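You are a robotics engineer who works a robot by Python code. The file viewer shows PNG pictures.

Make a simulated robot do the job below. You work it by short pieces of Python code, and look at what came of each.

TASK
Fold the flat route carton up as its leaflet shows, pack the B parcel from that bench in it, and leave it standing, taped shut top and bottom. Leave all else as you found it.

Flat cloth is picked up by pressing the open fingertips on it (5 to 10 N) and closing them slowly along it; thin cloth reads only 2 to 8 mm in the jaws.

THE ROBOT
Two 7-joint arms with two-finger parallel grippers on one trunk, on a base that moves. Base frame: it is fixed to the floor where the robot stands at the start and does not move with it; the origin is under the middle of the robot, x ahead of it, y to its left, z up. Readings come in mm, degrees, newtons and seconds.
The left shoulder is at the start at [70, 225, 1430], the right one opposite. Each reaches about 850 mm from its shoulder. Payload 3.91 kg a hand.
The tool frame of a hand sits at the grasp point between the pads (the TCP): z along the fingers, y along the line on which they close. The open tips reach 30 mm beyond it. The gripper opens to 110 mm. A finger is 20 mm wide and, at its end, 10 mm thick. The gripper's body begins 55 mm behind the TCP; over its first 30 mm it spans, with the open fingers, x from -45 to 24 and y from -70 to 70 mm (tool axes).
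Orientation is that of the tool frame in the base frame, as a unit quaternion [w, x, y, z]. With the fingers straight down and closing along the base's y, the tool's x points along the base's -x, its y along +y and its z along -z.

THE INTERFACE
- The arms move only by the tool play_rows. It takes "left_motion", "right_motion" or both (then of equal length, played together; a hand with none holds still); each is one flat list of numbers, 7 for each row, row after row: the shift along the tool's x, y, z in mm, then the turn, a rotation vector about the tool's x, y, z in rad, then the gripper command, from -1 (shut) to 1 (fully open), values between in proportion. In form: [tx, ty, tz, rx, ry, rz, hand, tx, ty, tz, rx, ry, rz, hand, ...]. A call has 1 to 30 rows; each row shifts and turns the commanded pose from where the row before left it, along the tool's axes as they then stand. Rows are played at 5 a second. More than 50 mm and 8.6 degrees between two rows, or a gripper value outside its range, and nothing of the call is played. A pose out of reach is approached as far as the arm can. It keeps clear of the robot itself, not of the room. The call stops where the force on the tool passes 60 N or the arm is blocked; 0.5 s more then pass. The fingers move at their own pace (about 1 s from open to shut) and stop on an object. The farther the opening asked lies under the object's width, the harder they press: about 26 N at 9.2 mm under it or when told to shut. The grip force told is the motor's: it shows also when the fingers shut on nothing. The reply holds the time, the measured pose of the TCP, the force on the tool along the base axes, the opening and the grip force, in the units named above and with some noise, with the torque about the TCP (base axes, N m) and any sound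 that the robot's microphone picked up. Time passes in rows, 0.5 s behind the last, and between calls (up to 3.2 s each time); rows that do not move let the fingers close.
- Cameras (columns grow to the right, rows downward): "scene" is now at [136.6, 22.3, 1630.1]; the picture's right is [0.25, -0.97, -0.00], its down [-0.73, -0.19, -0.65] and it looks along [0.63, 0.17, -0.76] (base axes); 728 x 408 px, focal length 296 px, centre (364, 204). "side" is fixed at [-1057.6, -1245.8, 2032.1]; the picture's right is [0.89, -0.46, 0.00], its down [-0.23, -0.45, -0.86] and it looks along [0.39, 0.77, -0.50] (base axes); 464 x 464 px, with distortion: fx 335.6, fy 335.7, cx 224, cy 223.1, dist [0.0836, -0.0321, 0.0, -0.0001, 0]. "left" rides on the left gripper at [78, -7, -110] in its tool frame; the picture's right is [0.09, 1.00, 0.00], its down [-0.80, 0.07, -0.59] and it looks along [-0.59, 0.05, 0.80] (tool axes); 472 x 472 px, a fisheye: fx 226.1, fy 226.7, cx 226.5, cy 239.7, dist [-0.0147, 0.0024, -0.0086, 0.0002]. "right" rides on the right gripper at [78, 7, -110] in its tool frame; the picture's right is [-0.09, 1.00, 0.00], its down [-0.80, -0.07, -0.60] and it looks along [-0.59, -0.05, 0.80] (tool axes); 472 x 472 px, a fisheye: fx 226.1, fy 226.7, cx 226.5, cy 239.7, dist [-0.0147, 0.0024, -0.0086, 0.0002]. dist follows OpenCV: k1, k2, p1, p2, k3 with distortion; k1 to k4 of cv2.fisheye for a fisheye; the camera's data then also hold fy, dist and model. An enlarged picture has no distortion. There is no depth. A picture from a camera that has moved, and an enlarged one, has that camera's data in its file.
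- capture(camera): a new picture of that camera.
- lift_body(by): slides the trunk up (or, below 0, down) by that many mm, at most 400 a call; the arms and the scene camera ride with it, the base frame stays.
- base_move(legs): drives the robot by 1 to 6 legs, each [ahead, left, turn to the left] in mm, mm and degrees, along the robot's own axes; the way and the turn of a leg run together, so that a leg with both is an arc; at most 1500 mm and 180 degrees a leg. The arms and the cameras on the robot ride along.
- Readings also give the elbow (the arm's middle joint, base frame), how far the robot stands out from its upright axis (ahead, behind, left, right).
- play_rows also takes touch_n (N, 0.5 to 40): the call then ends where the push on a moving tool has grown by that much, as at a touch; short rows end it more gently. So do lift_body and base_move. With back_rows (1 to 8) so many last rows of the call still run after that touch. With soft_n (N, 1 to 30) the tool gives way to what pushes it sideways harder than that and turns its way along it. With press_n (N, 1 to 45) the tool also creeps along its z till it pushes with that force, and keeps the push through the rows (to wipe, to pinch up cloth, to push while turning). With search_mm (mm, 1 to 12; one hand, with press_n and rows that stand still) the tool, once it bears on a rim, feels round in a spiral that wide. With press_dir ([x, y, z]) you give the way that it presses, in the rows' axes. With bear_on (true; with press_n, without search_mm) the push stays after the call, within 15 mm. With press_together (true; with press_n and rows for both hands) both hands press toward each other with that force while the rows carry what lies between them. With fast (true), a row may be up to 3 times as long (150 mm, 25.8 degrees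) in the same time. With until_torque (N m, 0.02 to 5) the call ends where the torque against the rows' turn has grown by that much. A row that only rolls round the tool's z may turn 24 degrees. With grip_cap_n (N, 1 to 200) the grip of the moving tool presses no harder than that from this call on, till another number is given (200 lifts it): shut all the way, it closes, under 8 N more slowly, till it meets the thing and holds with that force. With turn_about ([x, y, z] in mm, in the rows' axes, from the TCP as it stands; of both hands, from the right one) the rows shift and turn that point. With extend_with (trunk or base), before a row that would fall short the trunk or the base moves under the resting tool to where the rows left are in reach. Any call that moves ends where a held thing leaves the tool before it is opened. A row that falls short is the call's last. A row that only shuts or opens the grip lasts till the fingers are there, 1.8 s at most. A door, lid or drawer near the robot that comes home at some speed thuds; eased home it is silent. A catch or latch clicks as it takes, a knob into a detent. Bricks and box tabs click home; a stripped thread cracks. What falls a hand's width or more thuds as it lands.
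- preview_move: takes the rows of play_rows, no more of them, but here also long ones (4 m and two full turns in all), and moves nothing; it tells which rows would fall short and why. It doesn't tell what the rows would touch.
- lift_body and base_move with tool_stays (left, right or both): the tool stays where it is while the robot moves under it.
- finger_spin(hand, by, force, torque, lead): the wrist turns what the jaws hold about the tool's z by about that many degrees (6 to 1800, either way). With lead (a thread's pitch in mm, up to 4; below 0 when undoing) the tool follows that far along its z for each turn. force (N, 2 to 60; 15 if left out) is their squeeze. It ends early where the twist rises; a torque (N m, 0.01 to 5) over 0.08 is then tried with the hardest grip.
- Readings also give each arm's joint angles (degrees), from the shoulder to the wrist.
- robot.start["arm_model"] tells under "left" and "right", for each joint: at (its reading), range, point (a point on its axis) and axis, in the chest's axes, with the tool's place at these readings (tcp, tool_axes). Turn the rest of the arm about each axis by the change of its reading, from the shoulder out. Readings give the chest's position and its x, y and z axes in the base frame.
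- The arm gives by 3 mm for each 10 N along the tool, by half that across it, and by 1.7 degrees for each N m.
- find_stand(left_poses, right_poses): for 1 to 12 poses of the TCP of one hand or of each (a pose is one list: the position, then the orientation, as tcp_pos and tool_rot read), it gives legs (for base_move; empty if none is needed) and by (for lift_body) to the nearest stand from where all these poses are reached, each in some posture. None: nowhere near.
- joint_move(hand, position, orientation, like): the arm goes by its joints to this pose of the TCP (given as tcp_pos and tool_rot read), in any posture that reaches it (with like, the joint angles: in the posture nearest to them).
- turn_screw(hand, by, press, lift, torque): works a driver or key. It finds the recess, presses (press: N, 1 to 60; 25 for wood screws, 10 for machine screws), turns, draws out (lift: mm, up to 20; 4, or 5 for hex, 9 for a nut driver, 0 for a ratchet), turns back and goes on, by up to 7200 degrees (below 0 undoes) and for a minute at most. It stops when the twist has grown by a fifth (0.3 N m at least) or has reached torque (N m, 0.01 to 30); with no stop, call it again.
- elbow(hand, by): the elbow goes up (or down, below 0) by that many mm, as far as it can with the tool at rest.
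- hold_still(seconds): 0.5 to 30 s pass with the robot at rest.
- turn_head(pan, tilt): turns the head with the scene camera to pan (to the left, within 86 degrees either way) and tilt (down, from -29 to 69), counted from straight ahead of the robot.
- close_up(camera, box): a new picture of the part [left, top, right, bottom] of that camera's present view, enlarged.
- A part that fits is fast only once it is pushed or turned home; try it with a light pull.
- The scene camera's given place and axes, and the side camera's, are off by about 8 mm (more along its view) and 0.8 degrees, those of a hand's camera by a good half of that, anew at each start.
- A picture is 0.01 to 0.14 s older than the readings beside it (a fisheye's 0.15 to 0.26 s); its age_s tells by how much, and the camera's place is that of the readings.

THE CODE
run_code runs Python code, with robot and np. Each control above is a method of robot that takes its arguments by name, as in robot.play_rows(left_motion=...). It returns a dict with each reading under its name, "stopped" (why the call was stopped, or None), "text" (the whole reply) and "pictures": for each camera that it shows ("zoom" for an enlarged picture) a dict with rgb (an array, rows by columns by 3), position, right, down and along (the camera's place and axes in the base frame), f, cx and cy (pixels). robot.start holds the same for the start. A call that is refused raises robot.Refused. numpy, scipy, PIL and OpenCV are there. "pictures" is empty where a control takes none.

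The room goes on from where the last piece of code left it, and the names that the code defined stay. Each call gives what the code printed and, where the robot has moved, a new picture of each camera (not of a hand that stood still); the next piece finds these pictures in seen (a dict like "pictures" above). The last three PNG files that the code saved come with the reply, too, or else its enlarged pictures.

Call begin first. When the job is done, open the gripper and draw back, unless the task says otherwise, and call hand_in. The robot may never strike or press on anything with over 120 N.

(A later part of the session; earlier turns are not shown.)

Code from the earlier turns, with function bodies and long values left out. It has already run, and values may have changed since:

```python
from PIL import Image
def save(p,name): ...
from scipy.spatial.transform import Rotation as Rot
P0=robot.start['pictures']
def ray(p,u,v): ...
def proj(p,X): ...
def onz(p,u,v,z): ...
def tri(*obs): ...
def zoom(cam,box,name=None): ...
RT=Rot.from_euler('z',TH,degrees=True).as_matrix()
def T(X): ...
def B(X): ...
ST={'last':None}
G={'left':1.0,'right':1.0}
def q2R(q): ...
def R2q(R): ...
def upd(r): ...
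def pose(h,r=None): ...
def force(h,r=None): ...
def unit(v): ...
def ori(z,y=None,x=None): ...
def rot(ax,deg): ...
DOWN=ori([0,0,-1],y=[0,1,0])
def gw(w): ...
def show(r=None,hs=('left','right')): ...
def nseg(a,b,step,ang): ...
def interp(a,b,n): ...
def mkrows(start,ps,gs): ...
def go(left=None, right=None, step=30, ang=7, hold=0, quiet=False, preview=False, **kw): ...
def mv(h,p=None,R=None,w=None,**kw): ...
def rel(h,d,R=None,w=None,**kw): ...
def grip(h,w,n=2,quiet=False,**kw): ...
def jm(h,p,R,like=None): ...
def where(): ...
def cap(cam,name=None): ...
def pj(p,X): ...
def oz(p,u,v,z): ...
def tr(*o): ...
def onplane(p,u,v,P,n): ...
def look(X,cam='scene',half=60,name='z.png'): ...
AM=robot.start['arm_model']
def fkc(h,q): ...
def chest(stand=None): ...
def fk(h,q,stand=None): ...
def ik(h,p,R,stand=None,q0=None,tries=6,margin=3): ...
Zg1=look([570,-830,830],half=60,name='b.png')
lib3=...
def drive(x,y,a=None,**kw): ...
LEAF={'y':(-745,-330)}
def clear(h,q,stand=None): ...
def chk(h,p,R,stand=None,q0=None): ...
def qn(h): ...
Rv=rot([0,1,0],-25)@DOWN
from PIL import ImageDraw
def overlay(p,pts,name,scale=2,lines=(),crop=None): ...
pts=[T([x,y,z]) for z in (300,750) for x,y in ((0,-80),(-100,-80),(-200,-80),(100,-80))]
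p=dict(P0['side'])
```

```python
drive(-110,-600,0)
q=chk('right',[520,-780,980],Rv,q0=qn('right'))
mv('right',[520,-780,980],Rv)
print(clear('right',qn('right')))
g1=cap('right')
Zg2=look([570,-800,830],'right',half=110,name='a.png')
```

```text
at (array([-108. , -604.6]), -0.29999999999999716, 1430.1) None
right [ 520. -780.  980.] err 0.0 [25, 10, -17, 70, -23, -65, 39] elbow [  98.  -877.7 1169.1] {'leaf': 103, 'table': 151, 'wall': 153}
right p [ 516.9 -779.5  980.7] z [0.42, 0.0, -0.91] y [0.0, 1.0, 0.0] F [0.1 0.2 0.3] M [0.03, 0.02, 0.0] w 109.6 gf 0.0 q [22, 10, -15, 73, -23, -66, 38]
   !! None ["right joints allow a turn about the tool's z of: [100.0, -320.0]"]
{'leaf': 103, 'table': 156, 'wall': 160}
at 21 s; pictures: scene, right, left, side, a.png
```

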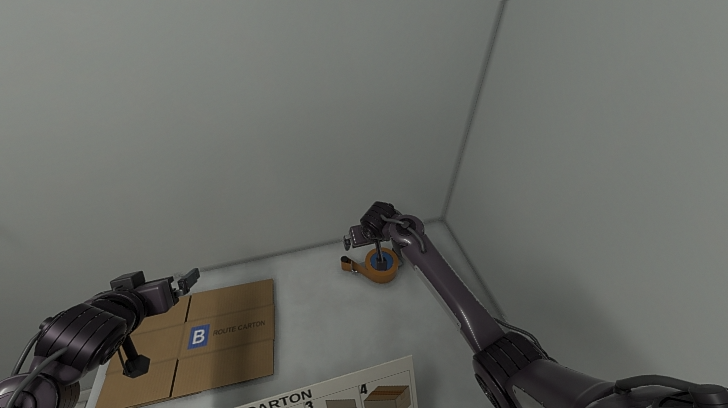

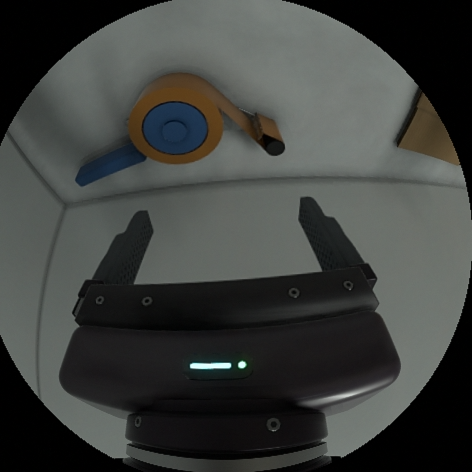

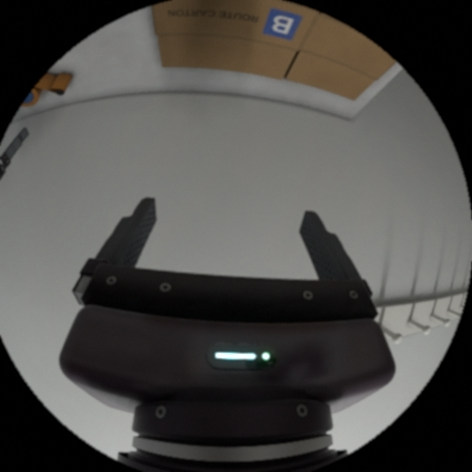

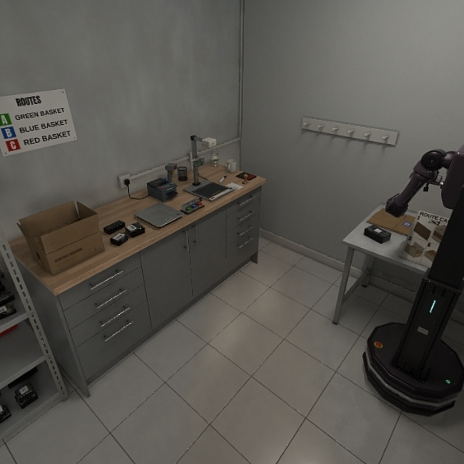

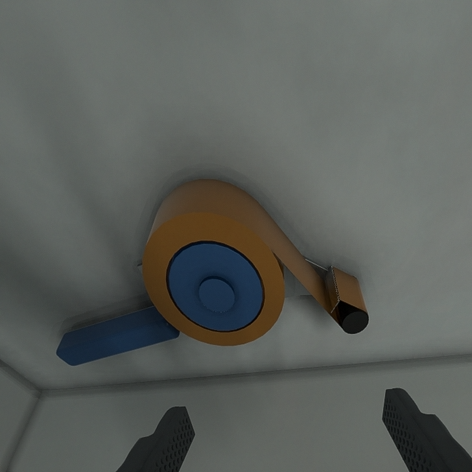

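```python
Rv2=rot([0,0,1],-80)@DOWN
q=chk('right',[540,-790,935],Rv2,q0=qn('right'))
mv('right',[540,-790,935],Rv2)
Zg3=look([560,-710,840],'right',half=55,name='a.png')
Zg3b=look([560,-810,840],'right',half=130,name='b.png')
```

```text
right [ 540. -790.  935.] err 3.7 [56, 0, -11, 12, -23, -66, 107] elbow [ 217.3 -828.2 1280.2] {'leaf': 171, 'table': 106, 'wall': 78}
right p [ 540.7 -791.1  936. ] z [0.0, 0.0, -1.0] y [0.98, 0.18, 0.0] F [ 0.3 -0.5  0.5] M [0.01, -0.03, 0.01] w 109.6 gf 0.0 q [49, -5, 0, 24, 11, -73, 73]
   !! None ["right joints allow a turn about the tool's z of: [110.0, -280.0]"]
at 25 s; pictures: scene, right, side, a.png, b.png
```

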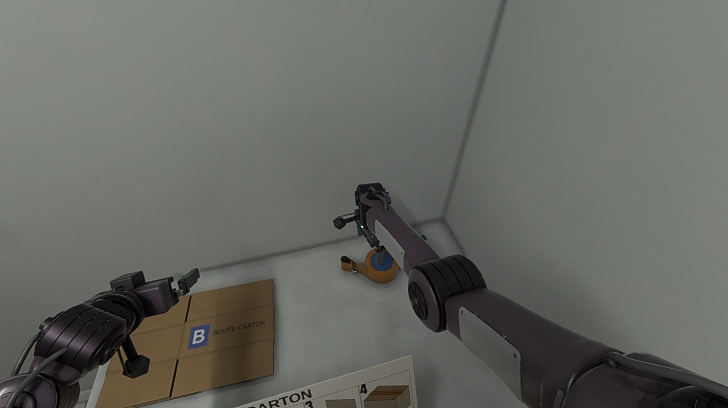

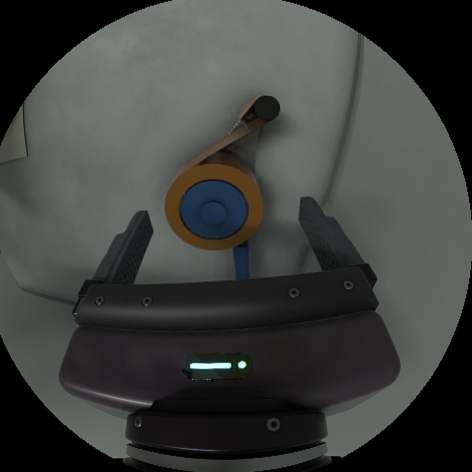

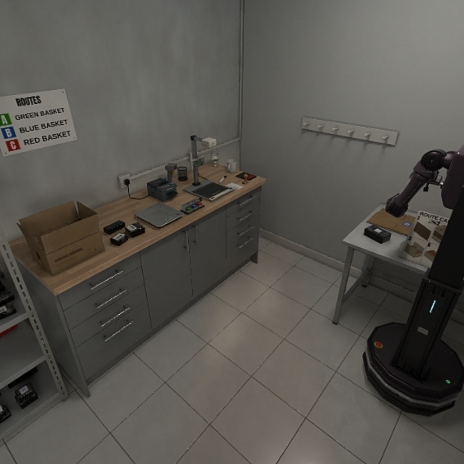

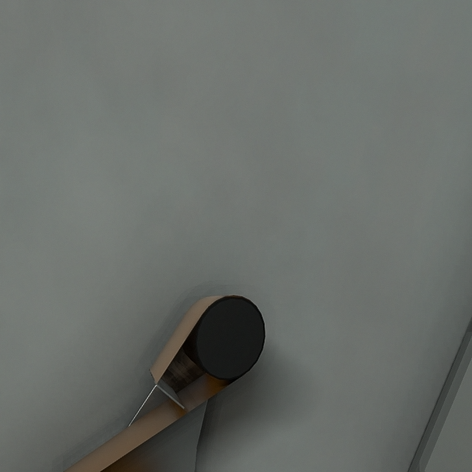

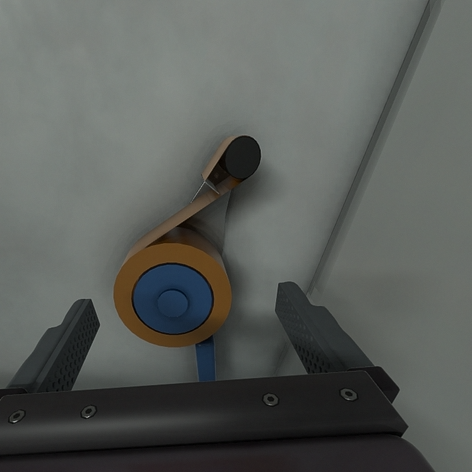

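```python
Zg3c=zoom('right',[215,85,295,165],'a.png')
mv('right',[555,-765,925],Rv2,quiet=True)
g4=cap('right')
Zg4=look([565,-715,840],'right',half=55,name='b.png')
mv('right',[560,-900,935],rot([0,0,1],-40)@DOWN,quiet=True)
Zg5=look([570,-850,840],'right',half=130,name='c.png')
show()
```

```text
left p [ 409.9 -332.8 1140.3] z [0.77, -0.0, -0.64] y [0.0, 1.0, -0.0] F [-0.3 -0.9 -0.5] M [0.04, -0.06, 0.01] w 110.0 gf 0.0 q [-9, 18, 9, 124, -34, -60, 42]
right p [ 550.2 -820.7  933.4] z [-0.0, -0.0, -1.0] y [0.92, 0.4, -0.0] F [-0.1  0.1  0.2] M [0.0, 0.01, -0.01] w 109.6 gf 0.1 q [57, -1, 0, 11, 1, -67, 67]
   !! None ['right hand out of reach, approached as far as the arm can: row 3 (row 3: the arm is stretched; short by 20.0 mm and 7.0 degrees)', "right joints allow a turn about the tool's z of: [110.0, -250.0]"]
at 27 s; pictures: scene, right, side, a.png, b.png, c.png
```

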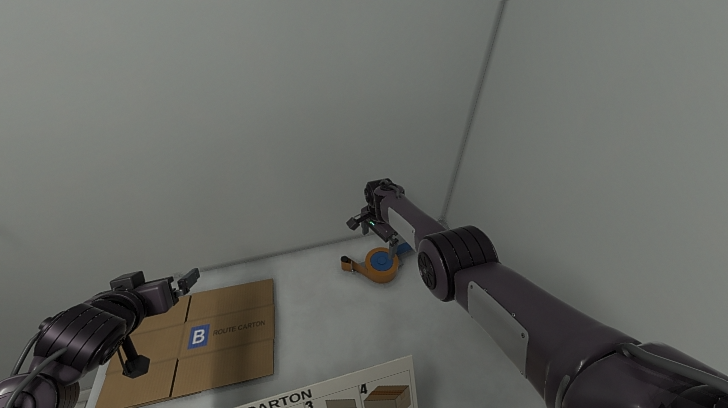

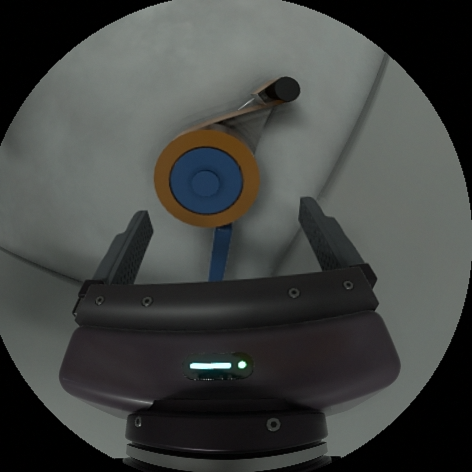

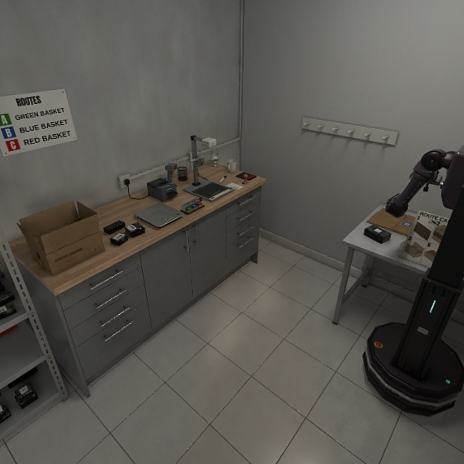

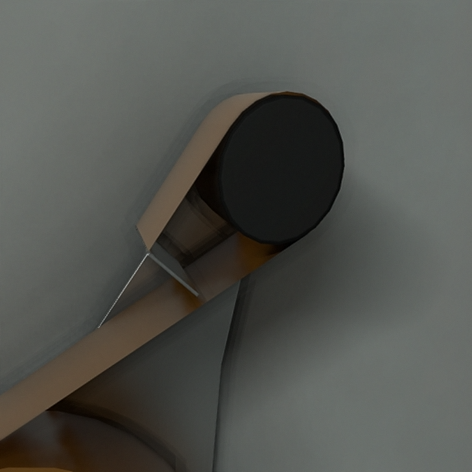

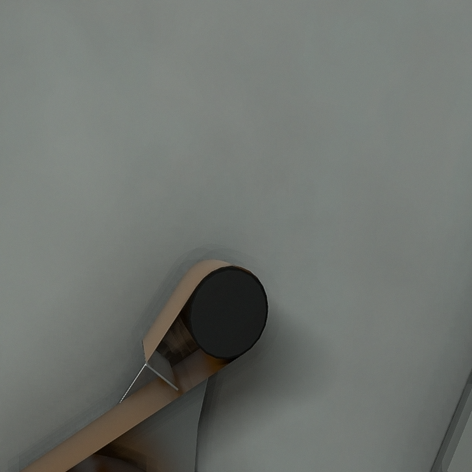

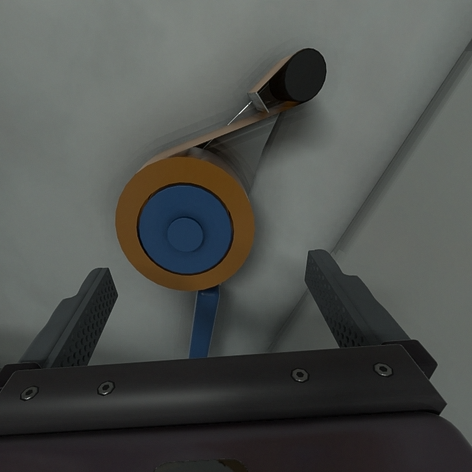

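```python
print('roller top',tr((Zg2,355,321),(Zg3,231,338),(Zg4,228,313),(Zg5,306,74),(Zg3c,282,168)), tr((Zg1,158,232),(Zg4,228,313)))
print('blade tip',tr((Zg2,339,302),(Zg3,157,385),(Zg4,146,364),(Zg3c,148,253)))
print('blade root',tr((Zg3,185,409),(Zg4,178,389),(Zg3c,198,294),(Zg5,268,113)), oz(Zg4,178,389,853))
print('hub',tr((Zg2,217,296),(Zg3b,173,303),(Zg5,185,234)))
print('roll edge',[oz(Zg5,u,v,853) for u,v in((116,222),(255,222),(185,156),(185,291))])
print('roller edge',[oz(Zg4,u,v,853) for u,v in((189,315),(268,310),(230,266),(226,359))])
print('handle',[oz(Zg2,u,v,840) for u,v in((57,352),(72,365),(178,335),(65,333))],[oz(Zg1,u,v,840) for u,v in((598,118),(611,135),(422,180),(440,197))])
print([oz(Zg5,u,v,840) for u,v in((198,290),(219,290),(190,358),(207,358))])
mv('right',[400,-860,1120],Rv,quiet=True)
Zg6=look([570,-830,830],half=55,name='a.png')
```

```text
roller top (array([ 571.1, -718.8,  833.6]), [1.3, 1.1, 0.8, 1.7, 1.4]) (array([ 569. , -710.9,  844.6]), [7.6, 7.6])
blade tip (array([ 546.8, -734.6,  838.7]), [2.1, 1.0, 0.3, 1.2])
blade root (array([ 558.9, -741.8,  830.5]), [0.6, 0.6, 1.3, 1.8]) [ 556.6 -738.1  853. ]
hub (array([ 530.9, -830.7,  839.8]), [0.7, 1.5, 0.9])
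roll edge [array([ 484.1, -832.2,  853. ]), array([ 574.8, -802. ,  853. ]), array([ 518.6, -778.1,  853. ]), array([ 544. , -872.1,  853. ])]
roller edge [array([ 557.1, -719.3,  853. ]), array([ 578.5, -716.2,  853. ]), array([ 566.2, -707.3,  853. ]), array([ 569.3, -729.1,  853. ])]
handle [array([ 568.2, -992.7,  840. ]), array([ 584.9, -991.5,  840. ]), array([ 562.8, -876.2,  840. ]), array([ 549.7, -969.8,  840. ])] [array([ 595.5, -989.2,  840. ]), array([ 579.2, -991.7,  840. ]), array([ 572.8, -866.8,  840. ]), array([ 556.5, -873.2,  840. ])]
[array([ 555.6, -876.2,  840. ]), array([ 572.8, -870.5,  840. ]), array([ 572.1, -959.8,  840. ]), array([ 588.8, -954.2,  840. ])]
right p [ 402.6 -856.5 1114.9] z [0.41, -0.0, -0.91] y [0.03, 1.0, 0.01] F [-0.1 -0.3  0.3] M [0.0, 0.0, 0.0] w 109.6 gf 0.0 q [42, 55, -44, 109, -81, -38, 126]
   !! stopped in row 11 (right hand): the arm was blocked (forearm on something outside); the commanded pose is now the measured one ["right joints allow a turn about the tool's z of: [40.0, -300.0]", 'the right forearm leant on something, up to 28 N', 'stops so far: 1', 'stopped in row 11 (right hand): the arm was blocked (forearm on something outside); the commanded pose is now the measured one']
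at 31 s; pictures: scene, right, side, a.png
```

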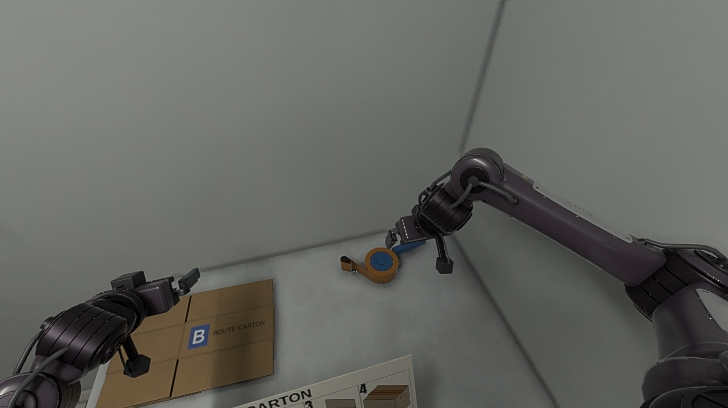

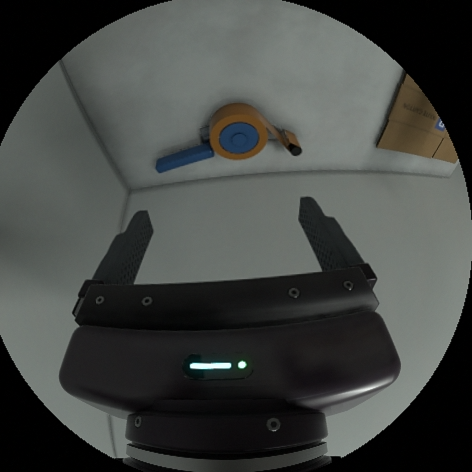

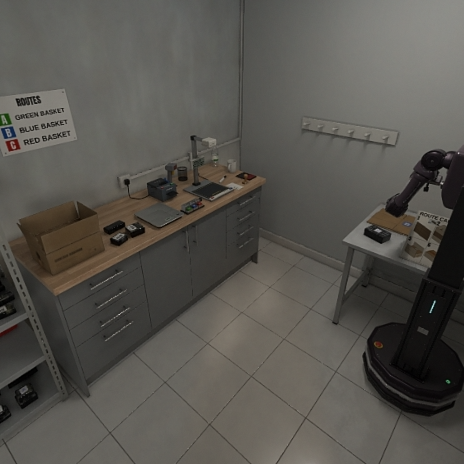

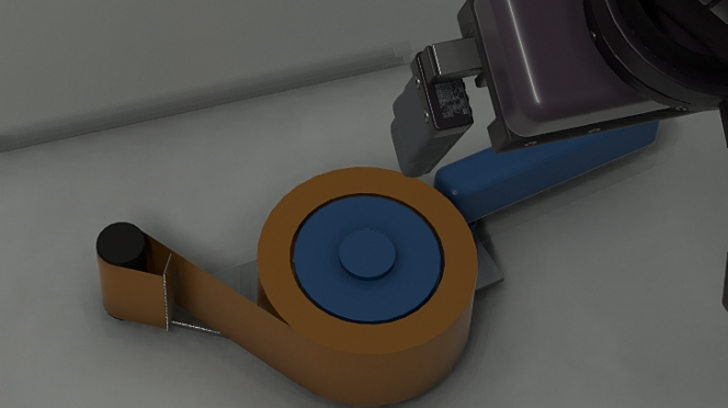

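```python
print(T(ST['last']['right_elbow']), fk('right',qn('right'))[2][3:6])
drive(-200,-250,0)
show()
p=np.array([300,-520,1150]); Rf0=rot([0,1,0],-50)@DOWN
q=chk('right',p,Rf0)
upd(robot.turn_head(pan=0,tilt=55))
```

```text
[   93.5 -1061.7  1306.2] [[   90.  -1068.8  1305. ]
 [  315.9  -901.1  1354.4]
 [  316.9  -862.5  1290. ]]
at (array([-203.3, -247.4]), 0.0, 1431.8) None
left p [ 315.7   24.9 1139.8] z [0.77, -0.0, -0.64] y [0.0, 1.0, -0.0] F [ 0.3  0.4 -0.9] M [0.02, -0.01, -0.05] w 110.0 gf 0.0 q [-9, 18, 8, 123, -33, -60, 41]
right p [ 307.1 -500.2 1115.4] z [0.41, -0.01, -0.91] y [0.03, 1.0, 0.01] F [0.6 0.4 0.6] M [-0.02, -0.0, 0.01] w 109.6 gf 0.0 q [42, 55, -44, 108, -80, -38, 126]
   !! None ['stops so far: 1']
right [ 300. -520. 1150.] err 0.0 [-10, 20, 10, 125, -39, -60, 47] elbow [-166.4 -576.9 1151.4] {'leaf': 88, 'table': 325, 'wall': 368}
at 34 s; pictures: scene, right, left, side
```

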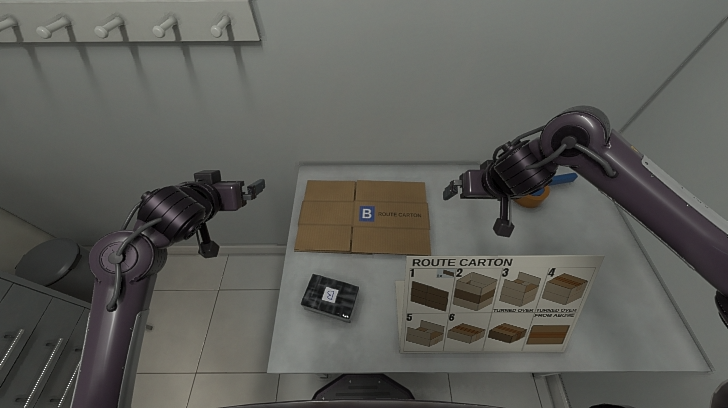

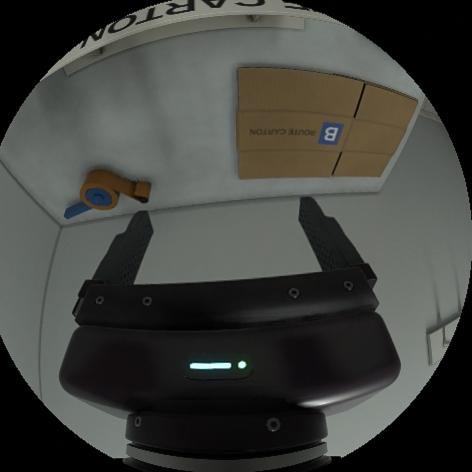

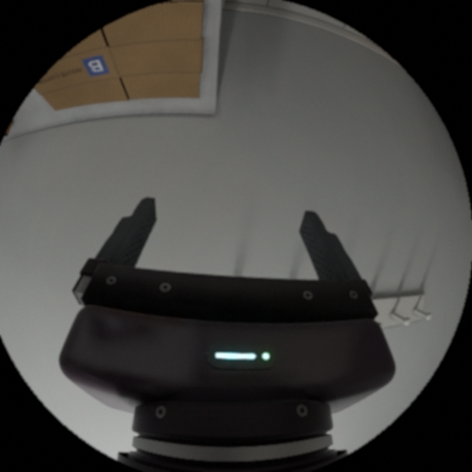

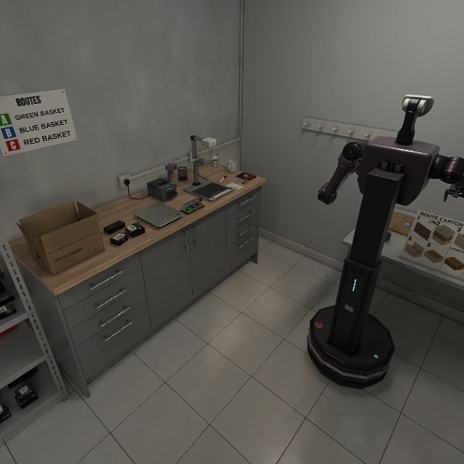

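```python
lib4=r'''
def jac(h,q):
    m=AM[h]; R=np.eye(3); t=np.zeros(3); ax=[];pt=[]
    for i in range(7):
        a=unit(m['axis'][i]); p=np.array(m['point'][i]); pt.append(R@p+t); ax.append(R@a)
        Ri=Rot.from_rotvec(a*np.radians(q[i]-m['at'][i])).as_matrix(); t=R@(p-Ri@p)+t; R=R@Ri
    P=R@np.array(m['tcp'])+t
    return P,R@np.array(m['tool_axes']).T,np.array([np.r_[np.cross(a,P-p)/1000,a*0.3] for a,p in zip(ax,pt)]).T
def simpath(h,wps,q=None,stand=None,verbose=True):
    q=np.array(qn(h) if q is None else q,float); c,Rc=chest(stand); rg=np.array(AM[h]['range']); cur=fk(h,q,stand)[:2]; worst={}; emax=0; qs=[]
    for w in wps:
        tg=(cur[0] if w[0] is None else np.array(w[0],float),cur[1] if w[1] is None else w[1])
        for p,R in interp(cur,tg,nseg(cur,tg,20,5)):
            pc=Rc.T@(p-c); Rr=Rc.T@R
            for it in range(8):
                P,Rq,J=jac(h,q); e=np.r_[(pc-P)/1000,Rot.from_matrix(Rr@Rq.T).as_rotvec()*0.3]
                if np.linalg.norm(e)<2e-4: break
                dq=np.degrees(J.T@np.linalg.solve(J@J.T+1e-4*np.eye(6),e))
                act=((q+dq<rg[:,0])|(q+dq>rg[:,1]))
                if act.any():
                    J2=J*(~act); dq=np.degrees(J2.T@np.linalg.solve(J2@J2.T+1e-4*np.eye(6),e))
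                q=np.clip(q+dq,rg[:,0],rg[:,1])
            emax=max(emax,np.linalg.norm(e)*1000); qs.append(q.copy())
            for k,v in clear(h,q,stand).items(): worst[k]=min(worst.get(k,1e9),v)
        cur=tg
    qs=np.array(qs)
    if verbose: print('sim',h,'err',round(emax,1),'q',np.round(q).astype(int).tolist(),'elb',fk(h,q,stand)[2][3],worst,'lim',np.round(np.minimum(qs-rg[:,0],rg[:,1]-qs).min(0)).astype(int).tolist())
    return q
'''
exec(lib4); open('lib4.py','w').write(lib4)
simpath('right',[([402.6,-856.5,1114.9],Rv)],q=[57,-1,0,11,1,-67,67],stand=(-108,-604.6,-0.3,1430))
simpath('right',[([540,-790,935],Rv2)],q=[22,10,-15,73,-23,-66,38],stand=(-108,-604.6,-0.3,1430))
jm('right',[330,-520,1170],Rf0,like=q)
q=chk('left',[230,-30,900],DOWN); simpath('left',[([230,-30,900],DOWN)])
```

```text
sim right err 0.2 q [7, -8, 15, 113, -32, -94, 16] elb [  10.8 -795.8 1136.5] {'leaf': 102, 'table': 123, 'wall': 83} lim [73, 15, 132, 31, 52, 21, 110]
sim right err 0.1 q [54, -5, 0, 14, 8, -69, 76] elb [ 212.3 -807.3 1273.4] {'leaf': 88, 'table': 105, 'wall': 75} lim [89, 18, 132, 12, 63, 39, 96]
right p [ 329.2 -522.6 1170.3] z [0.77, 0.01, -0.64] y [-0.0, 1.0, 0.01] F [0.8 0.5 0.4] M [-0.02, 0.01, 0.01] w 109.6 gf 0.0 q [0, 39, 2, 122, -49, -55, 74]
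   !! None ['stops so far: 1']
left [230. -30. 900.] err 0.0 [-2, 0, -1, 89, -1, -87, 2] elbow [-128.2  -22.8 1130.4] {'leaf': 228, 'table': 69, 'wall': 414}
sim left err 0.0 q [2, 4, 4, 85, -47, -85, 42] elb [-107.7   -2.8 1132.4] {'leaf': 228, 'table': 70, 'wall': 364} lim [57, 27, 139, 22, 36, 30, 128]
at 37 s; pictures: scene, right, side
```

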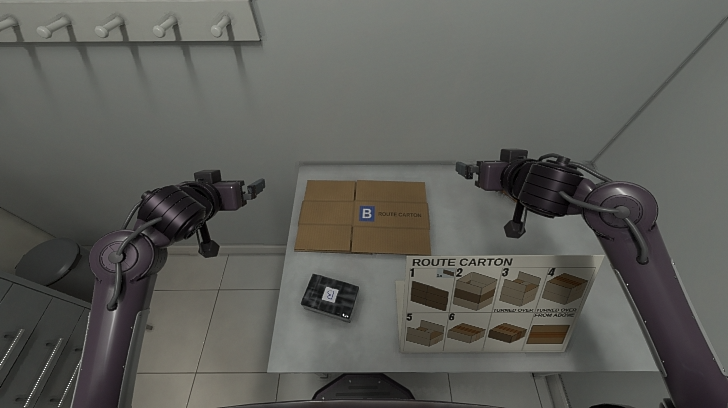

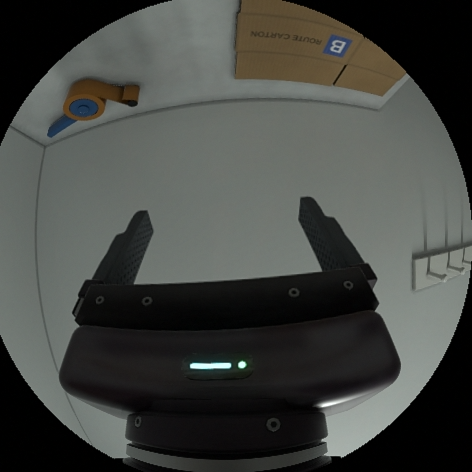

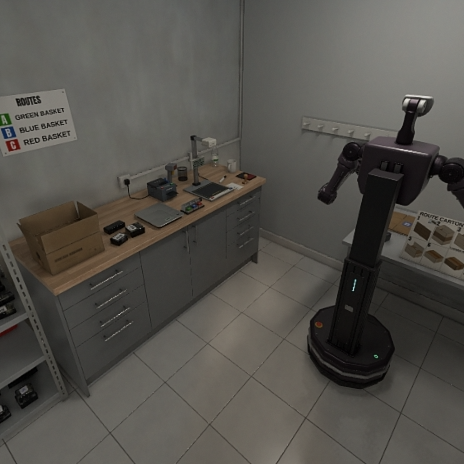

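```python
mv('left',[275,-45,900],DOWN,w=0)
mv('left',[275,-45,850],DOWN,hold=2)
r=mv('left',[275,-45,790],DOWN,step=3,touch_n=3)
upd(robot.hold_still(seconds=0.5)); show(hs=('left',))
```

```text
left p [273.6 -44.  898.9] z [-0.0, 0.0, -1.0] y [0.0, 1.0, 0.0] F [0.2 0.6 0.2] M [-0.01, -0.02, -0.01] w 0.0 gf 20.4 q [9, 4, 0, 77, -40, -84, 39]
   !! None ["left joints allow a turn about the tool's z of: [320.0, -200.0]", 'stops so far: 1']
left p [278.  -45.9 850.5] z [-0.0, 0.0, -1.0] y [0.0, 1.0, 0.0] F [-0.2 -0.1 -0.9] M [0.03, -0.0, -0.01] w 0.0 gf 20.5 q [12, 7, -7, 66, -34, -75, 39]
   !! None ["left joints allow a turn about the tool's z of: [320.0, -150.0]", 'stops so far: 1']
left p [275.9 -46.4 809.6] z [0.0, 0.0, -1.0] y [-0.01, 1.0, 0.0] F [-0.7  0.2  0.3] M [0.0, -0.02, -0.01] w 0.0 gf 21.0 q [14, 9, -12, 58, -29, -66, 37]
   !! stopped in row 16 (left hand): the force on the tool changed by as much as was asked; the commanded pose now lies on the row's line, as far along as the tool got ["left joints allow a turn about the tool's z of: [320.0, -120.0]", 'stops so far: 1', "stopped in row 16 (left hand): the force on the tool changed by as much as was asked; the commanded pose now lies on the row's line, as far along as the tool got"]
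left p [275.6 -45.  809.4] z [0.0, 0.0, -1.0] y [-0.01, 1.0, 0.0] F [-0.1  1.  -0.5] M [0.01, 0.02, 0.0] w 0.0 gf 20.5 q [14, 9, -12, 58, -29, -66, 37]
   !! None ['stops so far: 1']
at 45 s; pictures: scene, left, side
```

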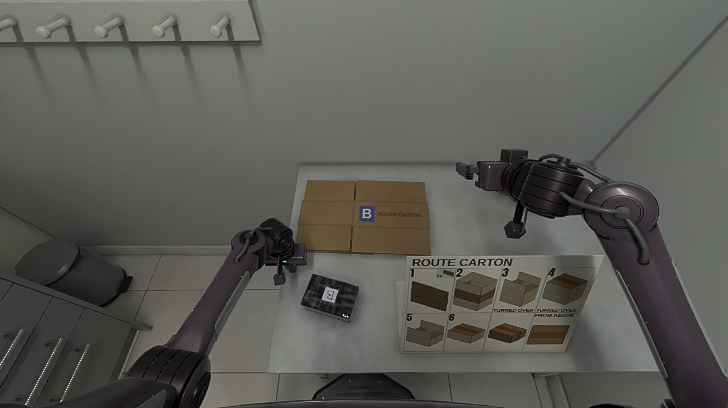

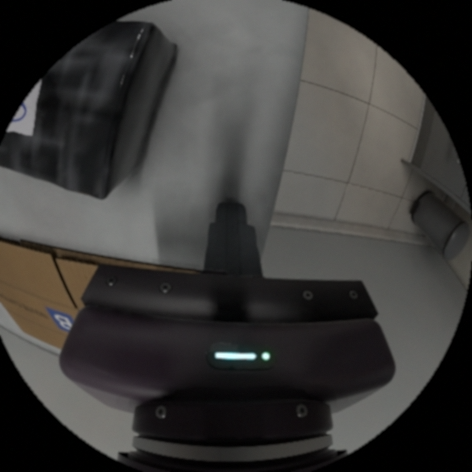

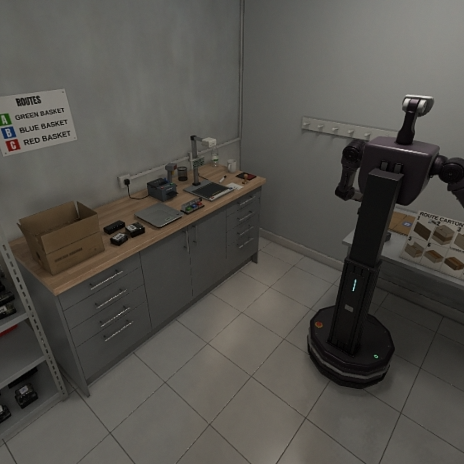

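```python
ZT=779.5
lib5=r'''
CMD={'left':None,'right':None}
def show(r=None,hs=('left','right')):
    r=r or ST['last']
    for h in hs:
        p,R=pose(h,r)
        print(h,'p',p,'z',np.round(R[:,2],2).tolist(),'y',np.round(R[:,1],2).tolist(),'F',force(h,r),'M',np.round(RT.T@np.array(r[h+'_moment']),2).tolist(),'w',r[h+'_grip_width'],'gf',r[h+'_gripper_force'],'q',np.round(r[h+'_joint angles']).astype(int).tolist())
    extra=[l for l in r['text'].split('\n') if not any(l.startswith(k) for k in ('time_s','left_','right_','trunk travel','robot x','stands out','chest','head pan','stops so far','left joints allow','right joints allow'))]
    if r.get('stopped') and not extra: extra=[r['stopped']]
    if extra: print('   !!',extra)
def cmd(h):
    if CMD[h] is None:
        upd(robot.hold_still(seconds=0.5)); CMD[h]=pose(h)
    return CMD[h]
def go(left=None,right=None,step=30,ang=7,hold=0,quiet=False,preview=False,**kw):
    W={h:(w if isinstance(w,list) else [w]) for h,w in (('left',left),('right',right)) if w is not None}
    cur={h:cmd(h) for h in W}; start=dict(cur); ps={h:[] for h in W}; gs={h:[] for h in W}; g=dict(G)
    for i in range(len(next(iter(W.values())))):
        tg={}
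        for h in W:
            w=W[h][i]; tg[h]=(cur[h][0] if w[0] is None else np.array(w[0],float), cur[h][1] if w[1] is None else w[1])
            if len(w)>2 and w[2] is not None: g[h]=gw(w[2])
        n=max(nseg(cur[h],tg[h],step,ang) for h in W)
        for h in W:
            ps[h]+=interp(cur[h],tg[h],n); gs[h]+=[g[h]]*n; cur[h]=tg[h]
    for h in W:
        ps[h]+=[cur[h]]*hold; gs[h]+=[g[h]]*hold
    rows={h:mkrows(start[h],ps[h],gs[h]) for h in W}
    N=len(next(iter(rows.values())))
    if preview:
        r=robot.preview_move(**{h+'_motion':sum(rows[h][:30],[]) for h in W}); print(r['text']); return r
    for i in range(0,N,30):
        r=upd(robot.play_rows(**{h+'_motion':sum(rows[h][i:i+30],[]) for h in W},**kw))
        bad=bool(r.get('stopped')) or 'out of reach' in r['text']
        for h in W:
            j=min(i+30,N)-1; G[h]=rows[h][j][6]; CMD[h]=None if (bad or 'press_n' in kw or 'soft_n' in kw) else ps[h][j]
        if bad: break
    r['bad']=bad
    if not quiet or bad: show(r,tuple(W))
    return r
def rel(h,d,R=None,w=None,**kw): return mv(h,cmd(h)[0]+np.array(d,float),R,w,**kw)
def jm(h,p,R,like=None):
    kw={} if like is None else {'like':[float(x) for x in like]}
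    r=upd(robot.joint_move(hand=h,position=[float(x) for x in B(p)],orientation=R2q(RT@R),**kw)); CMD[h]=None; show(r,(h,)); return r
def drive(x,y,a=None,**kw):
    p,h,_=where(); a=h if a is None else a
    d=np.array([x,y])-p; c,s=np.cos(np.radians(h)),np.sin(np.radians(h))
    legs=[]
    if np.linalg.norm(d)>2: legs.append([float(c*d[0]+s*d[1]),float(-s*d[0]+c*d[1]),0.])
    if abs(a-h)>0.3: legs.append([0.,0.,float(a-h)])
    r=upd(robot.base_move(legs=legs,**kw)); CMD['left']=CMD['right']=None; print('at',where(),r.get('stopped')); return r
def lift(z,**kw):
    r=upd(robot.lift_body(by=float(z-where()[2]),**kw)); CMD['left']=CMD['right']=None; print('at',where(),r.get('stopped')); return r
def still(s=0.6,hs=('left','right')):
    upd(robot.hold_still(seconds=s)); show(hs=hs)
def head(X):
    p,a,z=where(); d=np.array(X,float)-np.array([p[0]+70*np.cos(np.radians(a)),p[1]+70*np.sin(np.radians(a)),z+230])
    upd(robot.turn_head(pan=float(np.clip(np.degrees(np.arctan2(d[1],d[0]))-a,-85,85)),tilt=float(np.clip(np.degrees(np.arctan2(-d[2],np.hypot(d[0],d[1]))),-28,68))))
'''
exec(lib5); open('lib5.py','w').write(lib5)
mv('left',[250,0,900],DOWN)
s=cap('scene')
print('table',[oz(s,u,v,ZT) for u,v in ((267,372),(299,164),(593,165),(660,371))])
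Zc2=zoom('scene',[285,172,440,260],'a.png')
Zc3=zoom('scene',[290,232,370,272],'b.png')
Zc4=zoom('scene',[360,232,440,272],'c.png')
```

```text
left p [249.5   0.8 901.7] z [0.0, -0.01, -1.0] y [0.0, 1.0, -0.01] F [ 0.1 -0.5 -0.1] M [0.01, 0.02, 0.01] w 0.0 gf 20.7 q [4, 4, 9, 82, -46, -85, 37]
table [array([  5.1,  -6.2, 779.5]), array([700.3,   0.6, 779.5]), array([  693.2, -1121.3,   779.5]), array([   6.1, -983.9,  779.5])]
at 47 s; pictures: scene, left, side, a.png, b.png, c.png
```

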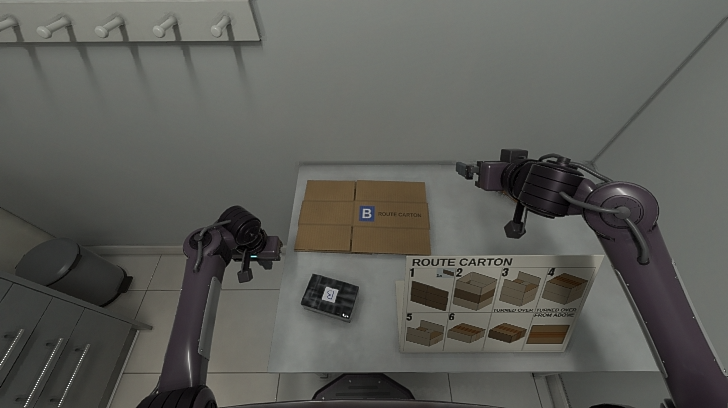

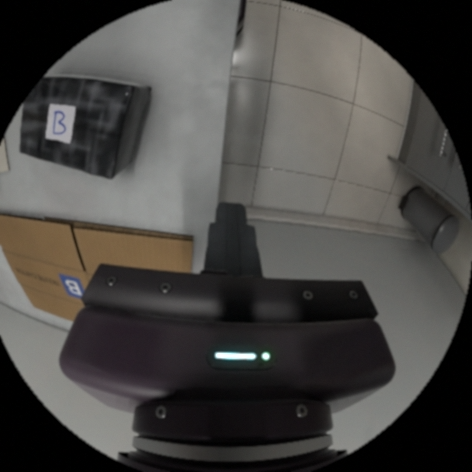

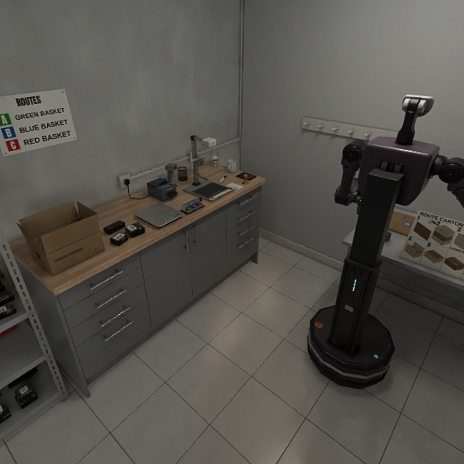

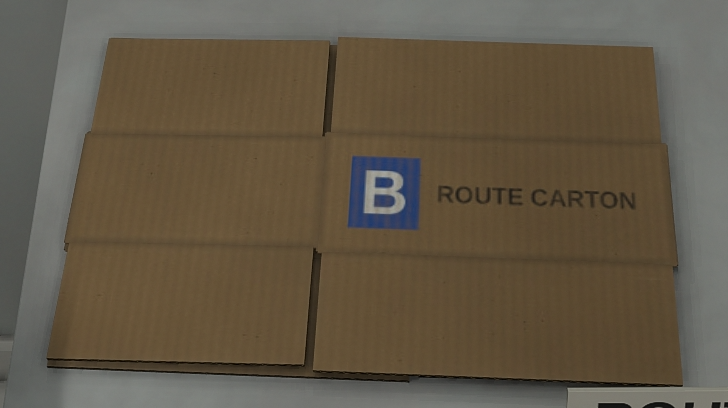

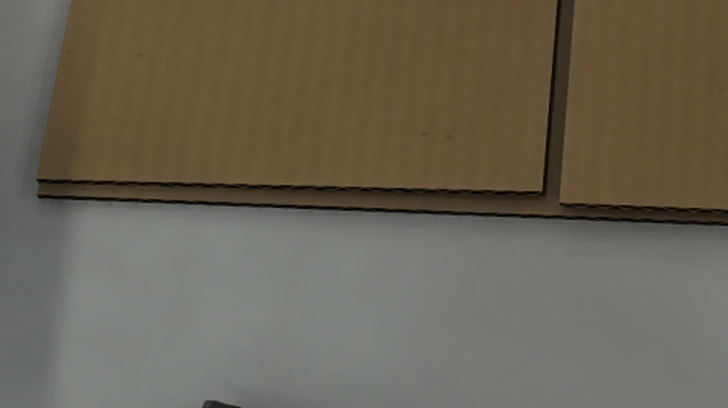

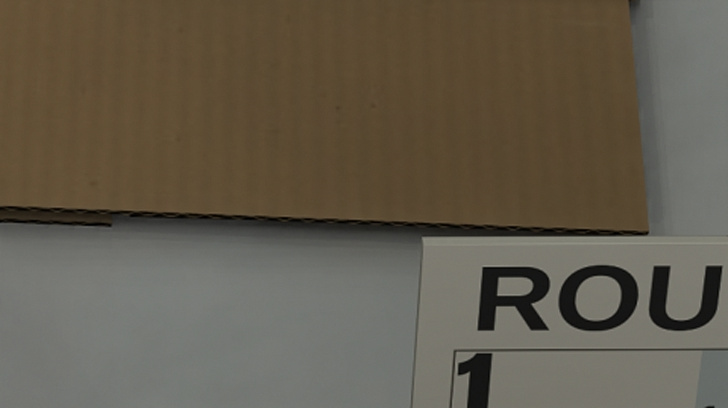

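```python
drive(-560,-50,0)
Rl=rot([0,1,0],-80)@DOWN
p=[20,-260,930]
q=chk('right',p,Rl,q0=qn('right')); simpath('right',[(p,Rl)])
mv('right',p,Rl)
c1=cap('right')
Zc5=look([330,-240,790],'right',half=140,name='a.png')
Zc6=look([330,-220,790],'right',half=40,name='b.png')
```

```text
at (array([-557.7,  -46.3]), 0.0, 1431.7) None
right [  20. -260.  930.] err 0.0 [-3, 1, -4, 68, 4, 15, 2] elbow [-485.5 -274.7 1131.3] {'leaf': 88, 'table': 102, 'wall': 645}
sim right err 0.1 q [5, 19, -38, 65, 32, 7, 33] elb [-450.6 -356.8 1146.4] {'leaf': 88, 'table': 102, 'wall': 562} lim [60, 42, 109, 22, 52, 62, 108]
right p [  20.8 -260.6  929.7] z [0.98, -0.0, -0.18] y [0.0, 1.0, 0.0] F [-0.8 -0.   0. ] M [0.02, -0.01, -0.01] w 109.6 gf 0.0 q [3, 19, -36, 67, 32, 7, 31]
at 53 s; pictures: scene, right, left, side, a.png, b.png
```

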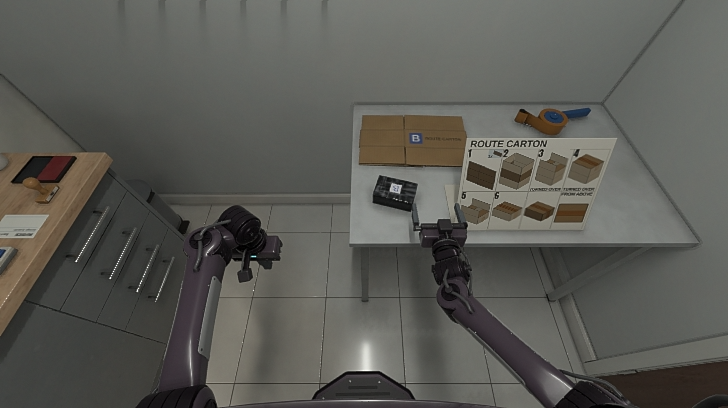

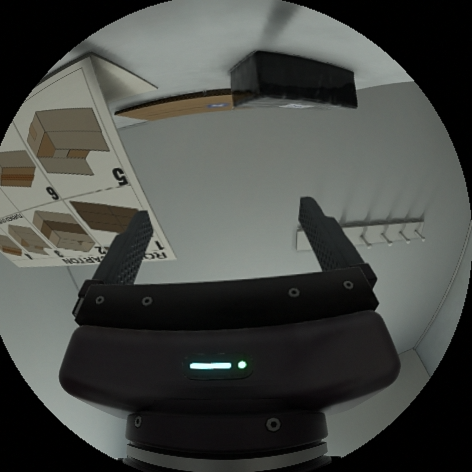

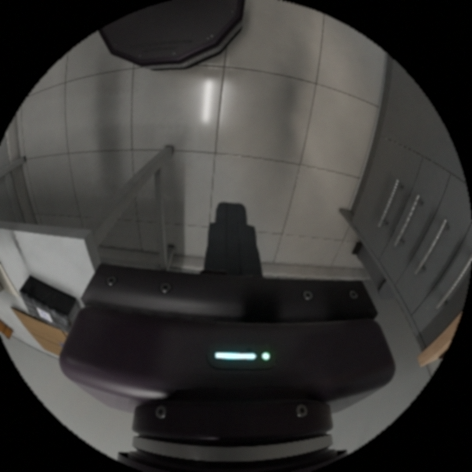

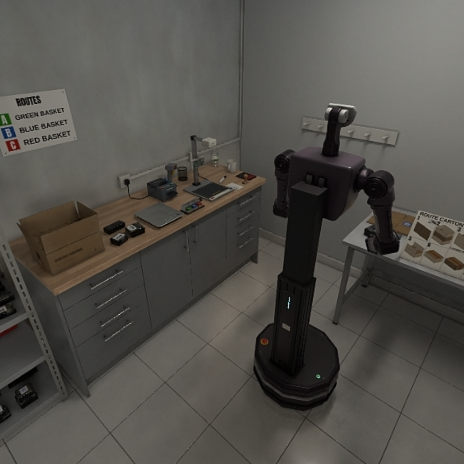

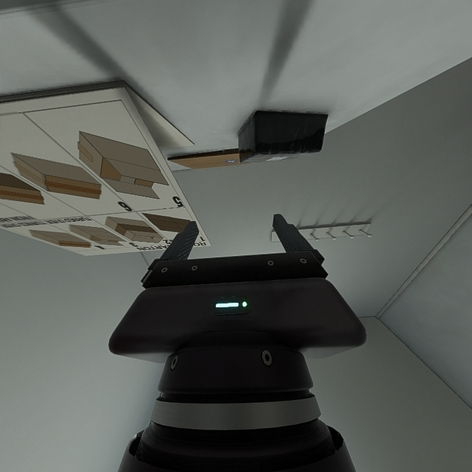

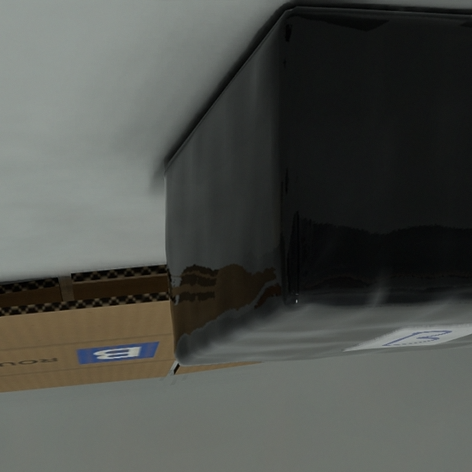

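```python
Zc7=zoom('right',[105,45,245,185],'a.png')
Zc8=zoom('right',[110,65,190,145],'b.png')
print([onplane(Zc6,u,v,[325,0,0],[1,0,0]) for u,v in((120,268),(120,277),(120,296),(120,305),(65,276))])
print('carton top',[oz(Zc2,u,v,ZT+11) for u,v in((109,38),(329,41),(338,37),(653,47),(682,385),(313,370),(305,364),(48,358),(87,132),(64,246),(667,144),(677,266),(327,134),(317,249))])
print('bottom',[oz(Zc2,u,v,ZT+2) for u,v in((47,367),(408,381))])
```

```text
[array([ 325. , -267. ,  779.2]), array([ 325. , -267.3,  782.6]), array([ 325. , -268.1,  789.7]), array([ 325. , -268.4,  793.1]), array([ 325. , -292.7,  779.9])]
carton top [array([611.3, -43.3, 790.5]), array([ 607.9, -215.3,  790.5]), array([ 612. , -222.3,  790.5]), array([ 601.5, -467.3,  790.5]), array([ 315.6, -452.6,  790.5]), array([ 326.8, -209.3,  790.5]), array([ 331.2, -203.8,  790.5]), array([335.8, -32.3, 790.5]), array([521. , -36.6, 790.5]), array([422.6, -32. , 790.5]), array([ 509.4, -466.8,  790.5]), array([ 405.7, -460.9,  790.5]), array([ 518.9, -215.2,  790.5]), array([ 419.8, -209.9,  790.5])]
bottom [array([333.6, -30.1, 781.5]), array([ 323. , -272.4,  781.5])]
at 53 s; pictures: a.png, b.png
```

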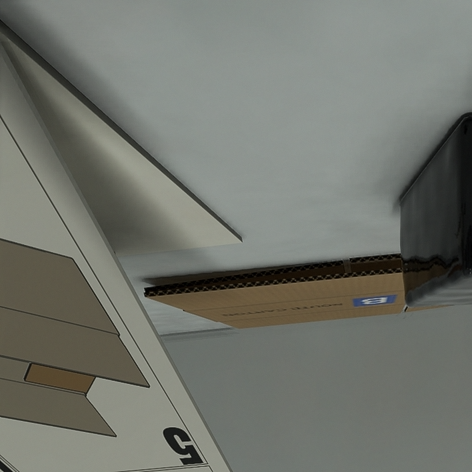

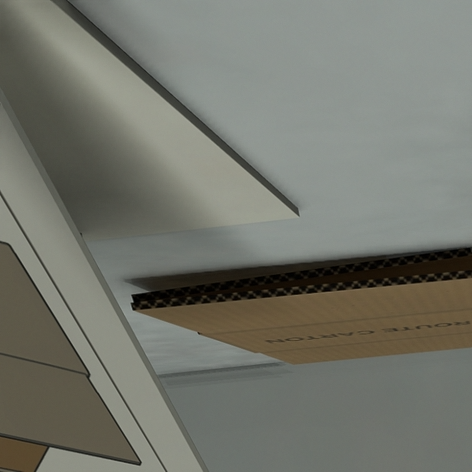

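```python
mv('right',[-40,-300,1100],rot([0,1,0],-55)@DOWN,quiet=True)
head([150,-400,800])
HOME=cap('scene'); HOMEside=cap('side'); HOMEstand=where()
Zl=look([140,-545,900],half=125,name='a.png')
Zp=look([180,-150,810],half=50,name='b.png')
Zg7=look([570,-850,810],half=55,name='c.png')
```

```text
at 57 s; pictures: scene, right, side, a.png, b.png, c.png
```

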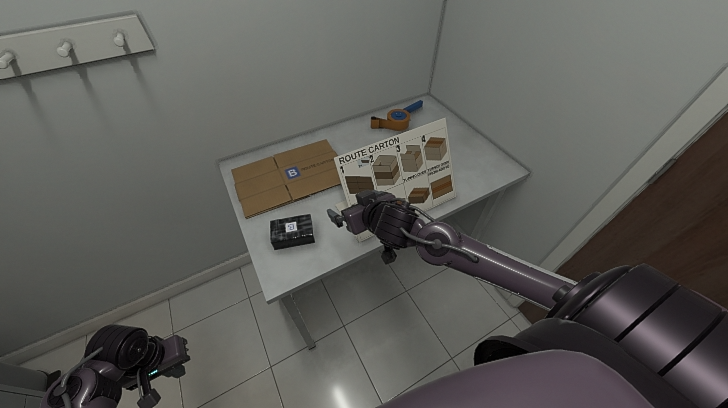

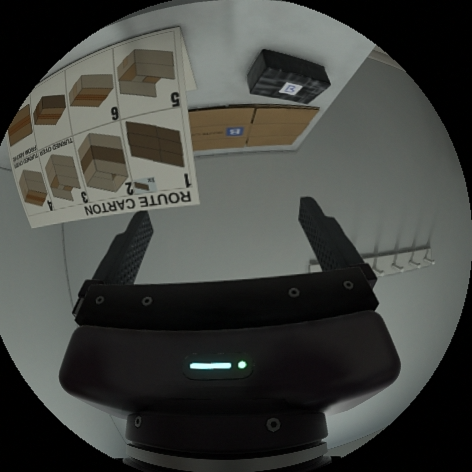

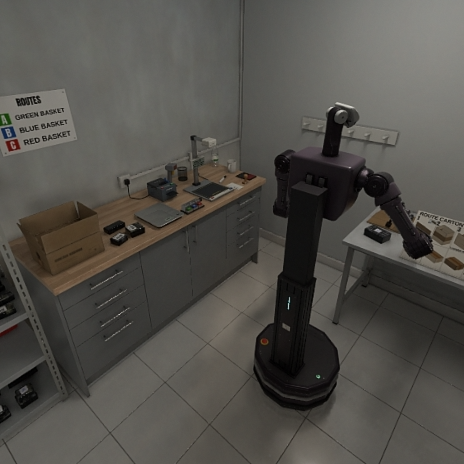

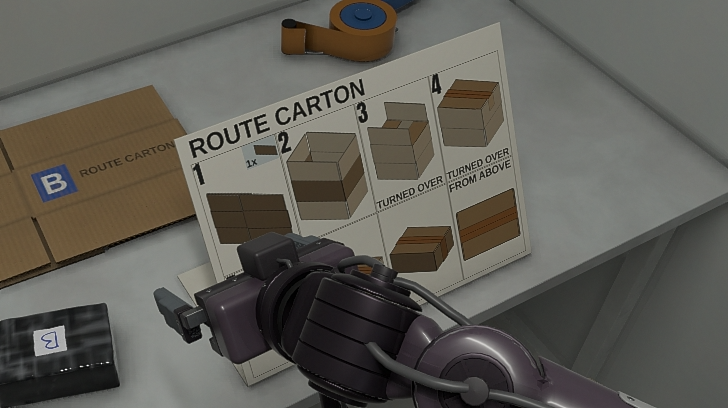

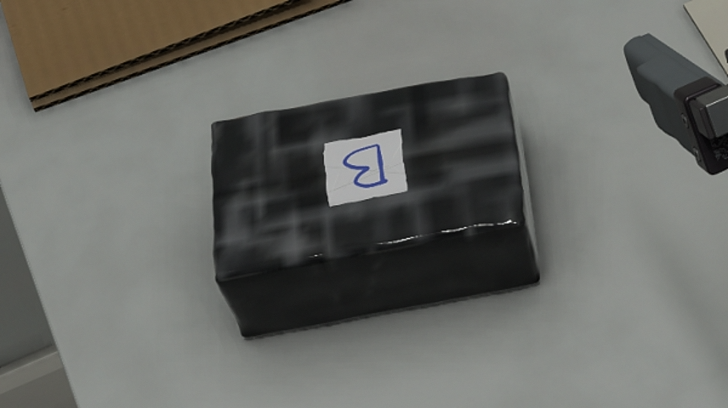

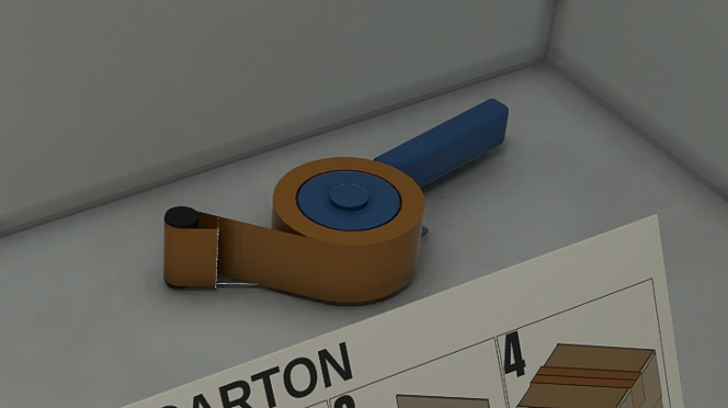

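```python
rr=cap('right')
print('leaf bottom',oz(Zl,248,385,ZT),oz(Zl,531,254,ZT),oz(Zl,178,274,ZT), oz(rr,181,25,ZT), oz(rr,197,59,ZT), oz(s,400,352,ZT),oz(s,565,352,ZT))
print('leaf top',tr((Zl,175,138),(rr,200,205),(s,406,256)),tr((Zl,499,22),(rr,31,227),(s,604,256)))
print('parcel bottom',oz(Zp,243,336,ZT),oz(Zp,540,284,ZT))
for z in (825,830,835): print([oz(Zp,u,v,z) for u,v in((211,124),(507,73),(524,222),(216,279))])
print(tr((Zp,366,168),(rr,293,89),(s,331,295)))
print('gun',[oz(Zg7,u,v,z) for u,v,z in((181,215,834),(349,194,840),(492,99,826),(508,110,826))])
```

```text
leaf bottom [  56.  -339.5  779.5] [  55.6 -762.1  779.5] [ 248.3 -340.4  779.5] [  47.1 -349.5  779.5] [ 139.8 -339.4  779.5] [  49.6 -340.   779.5] [  49.1 -764.2  779.5]
leaf top (array([ 196.4, -341.6, 1046.3]), [6.7, 10.8, 5.5]) (array([ 191.1, -757.2, 1047.4]), [10.1, 13.2, 4.0])
parcel bottom [164.2 -78.3 779.5] [ 124.8 -207.8  779.5]
[array([ 250.2, -101.4,  825. ]), array([ 211.9, -233.6,  825. ]), array([ 128.9, -207.9,  825. ]), array([166.2, -77.5, 825. ])]
[array([ 245.9, -101.3,  830. ]), array([ 207.9, -232.7,  830. ]), array([ 125.4, -207.1,  830. ]), array([162.5, -77.6, 830. ])]
[array([ 241.7, -101.2,  835. ]), array([ 203.9, -231.8,  835. ]), array([ 121.9, -206.4,  835. ]), array([158.7, -77.6, 835. ])]
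(array([ 184.8, -160.1,  830.7]), [5.0, 6.3, 4.1])
gun [array([ 596.3, -705. ,  834. ]), array([ 553.4, -818.1,  840. ]), array([ 625.4, -997.3,  826. ]), array([ 606.8, -998.7,  826. ])]
at 57 s; pictures: none, as the robot has not moved
```

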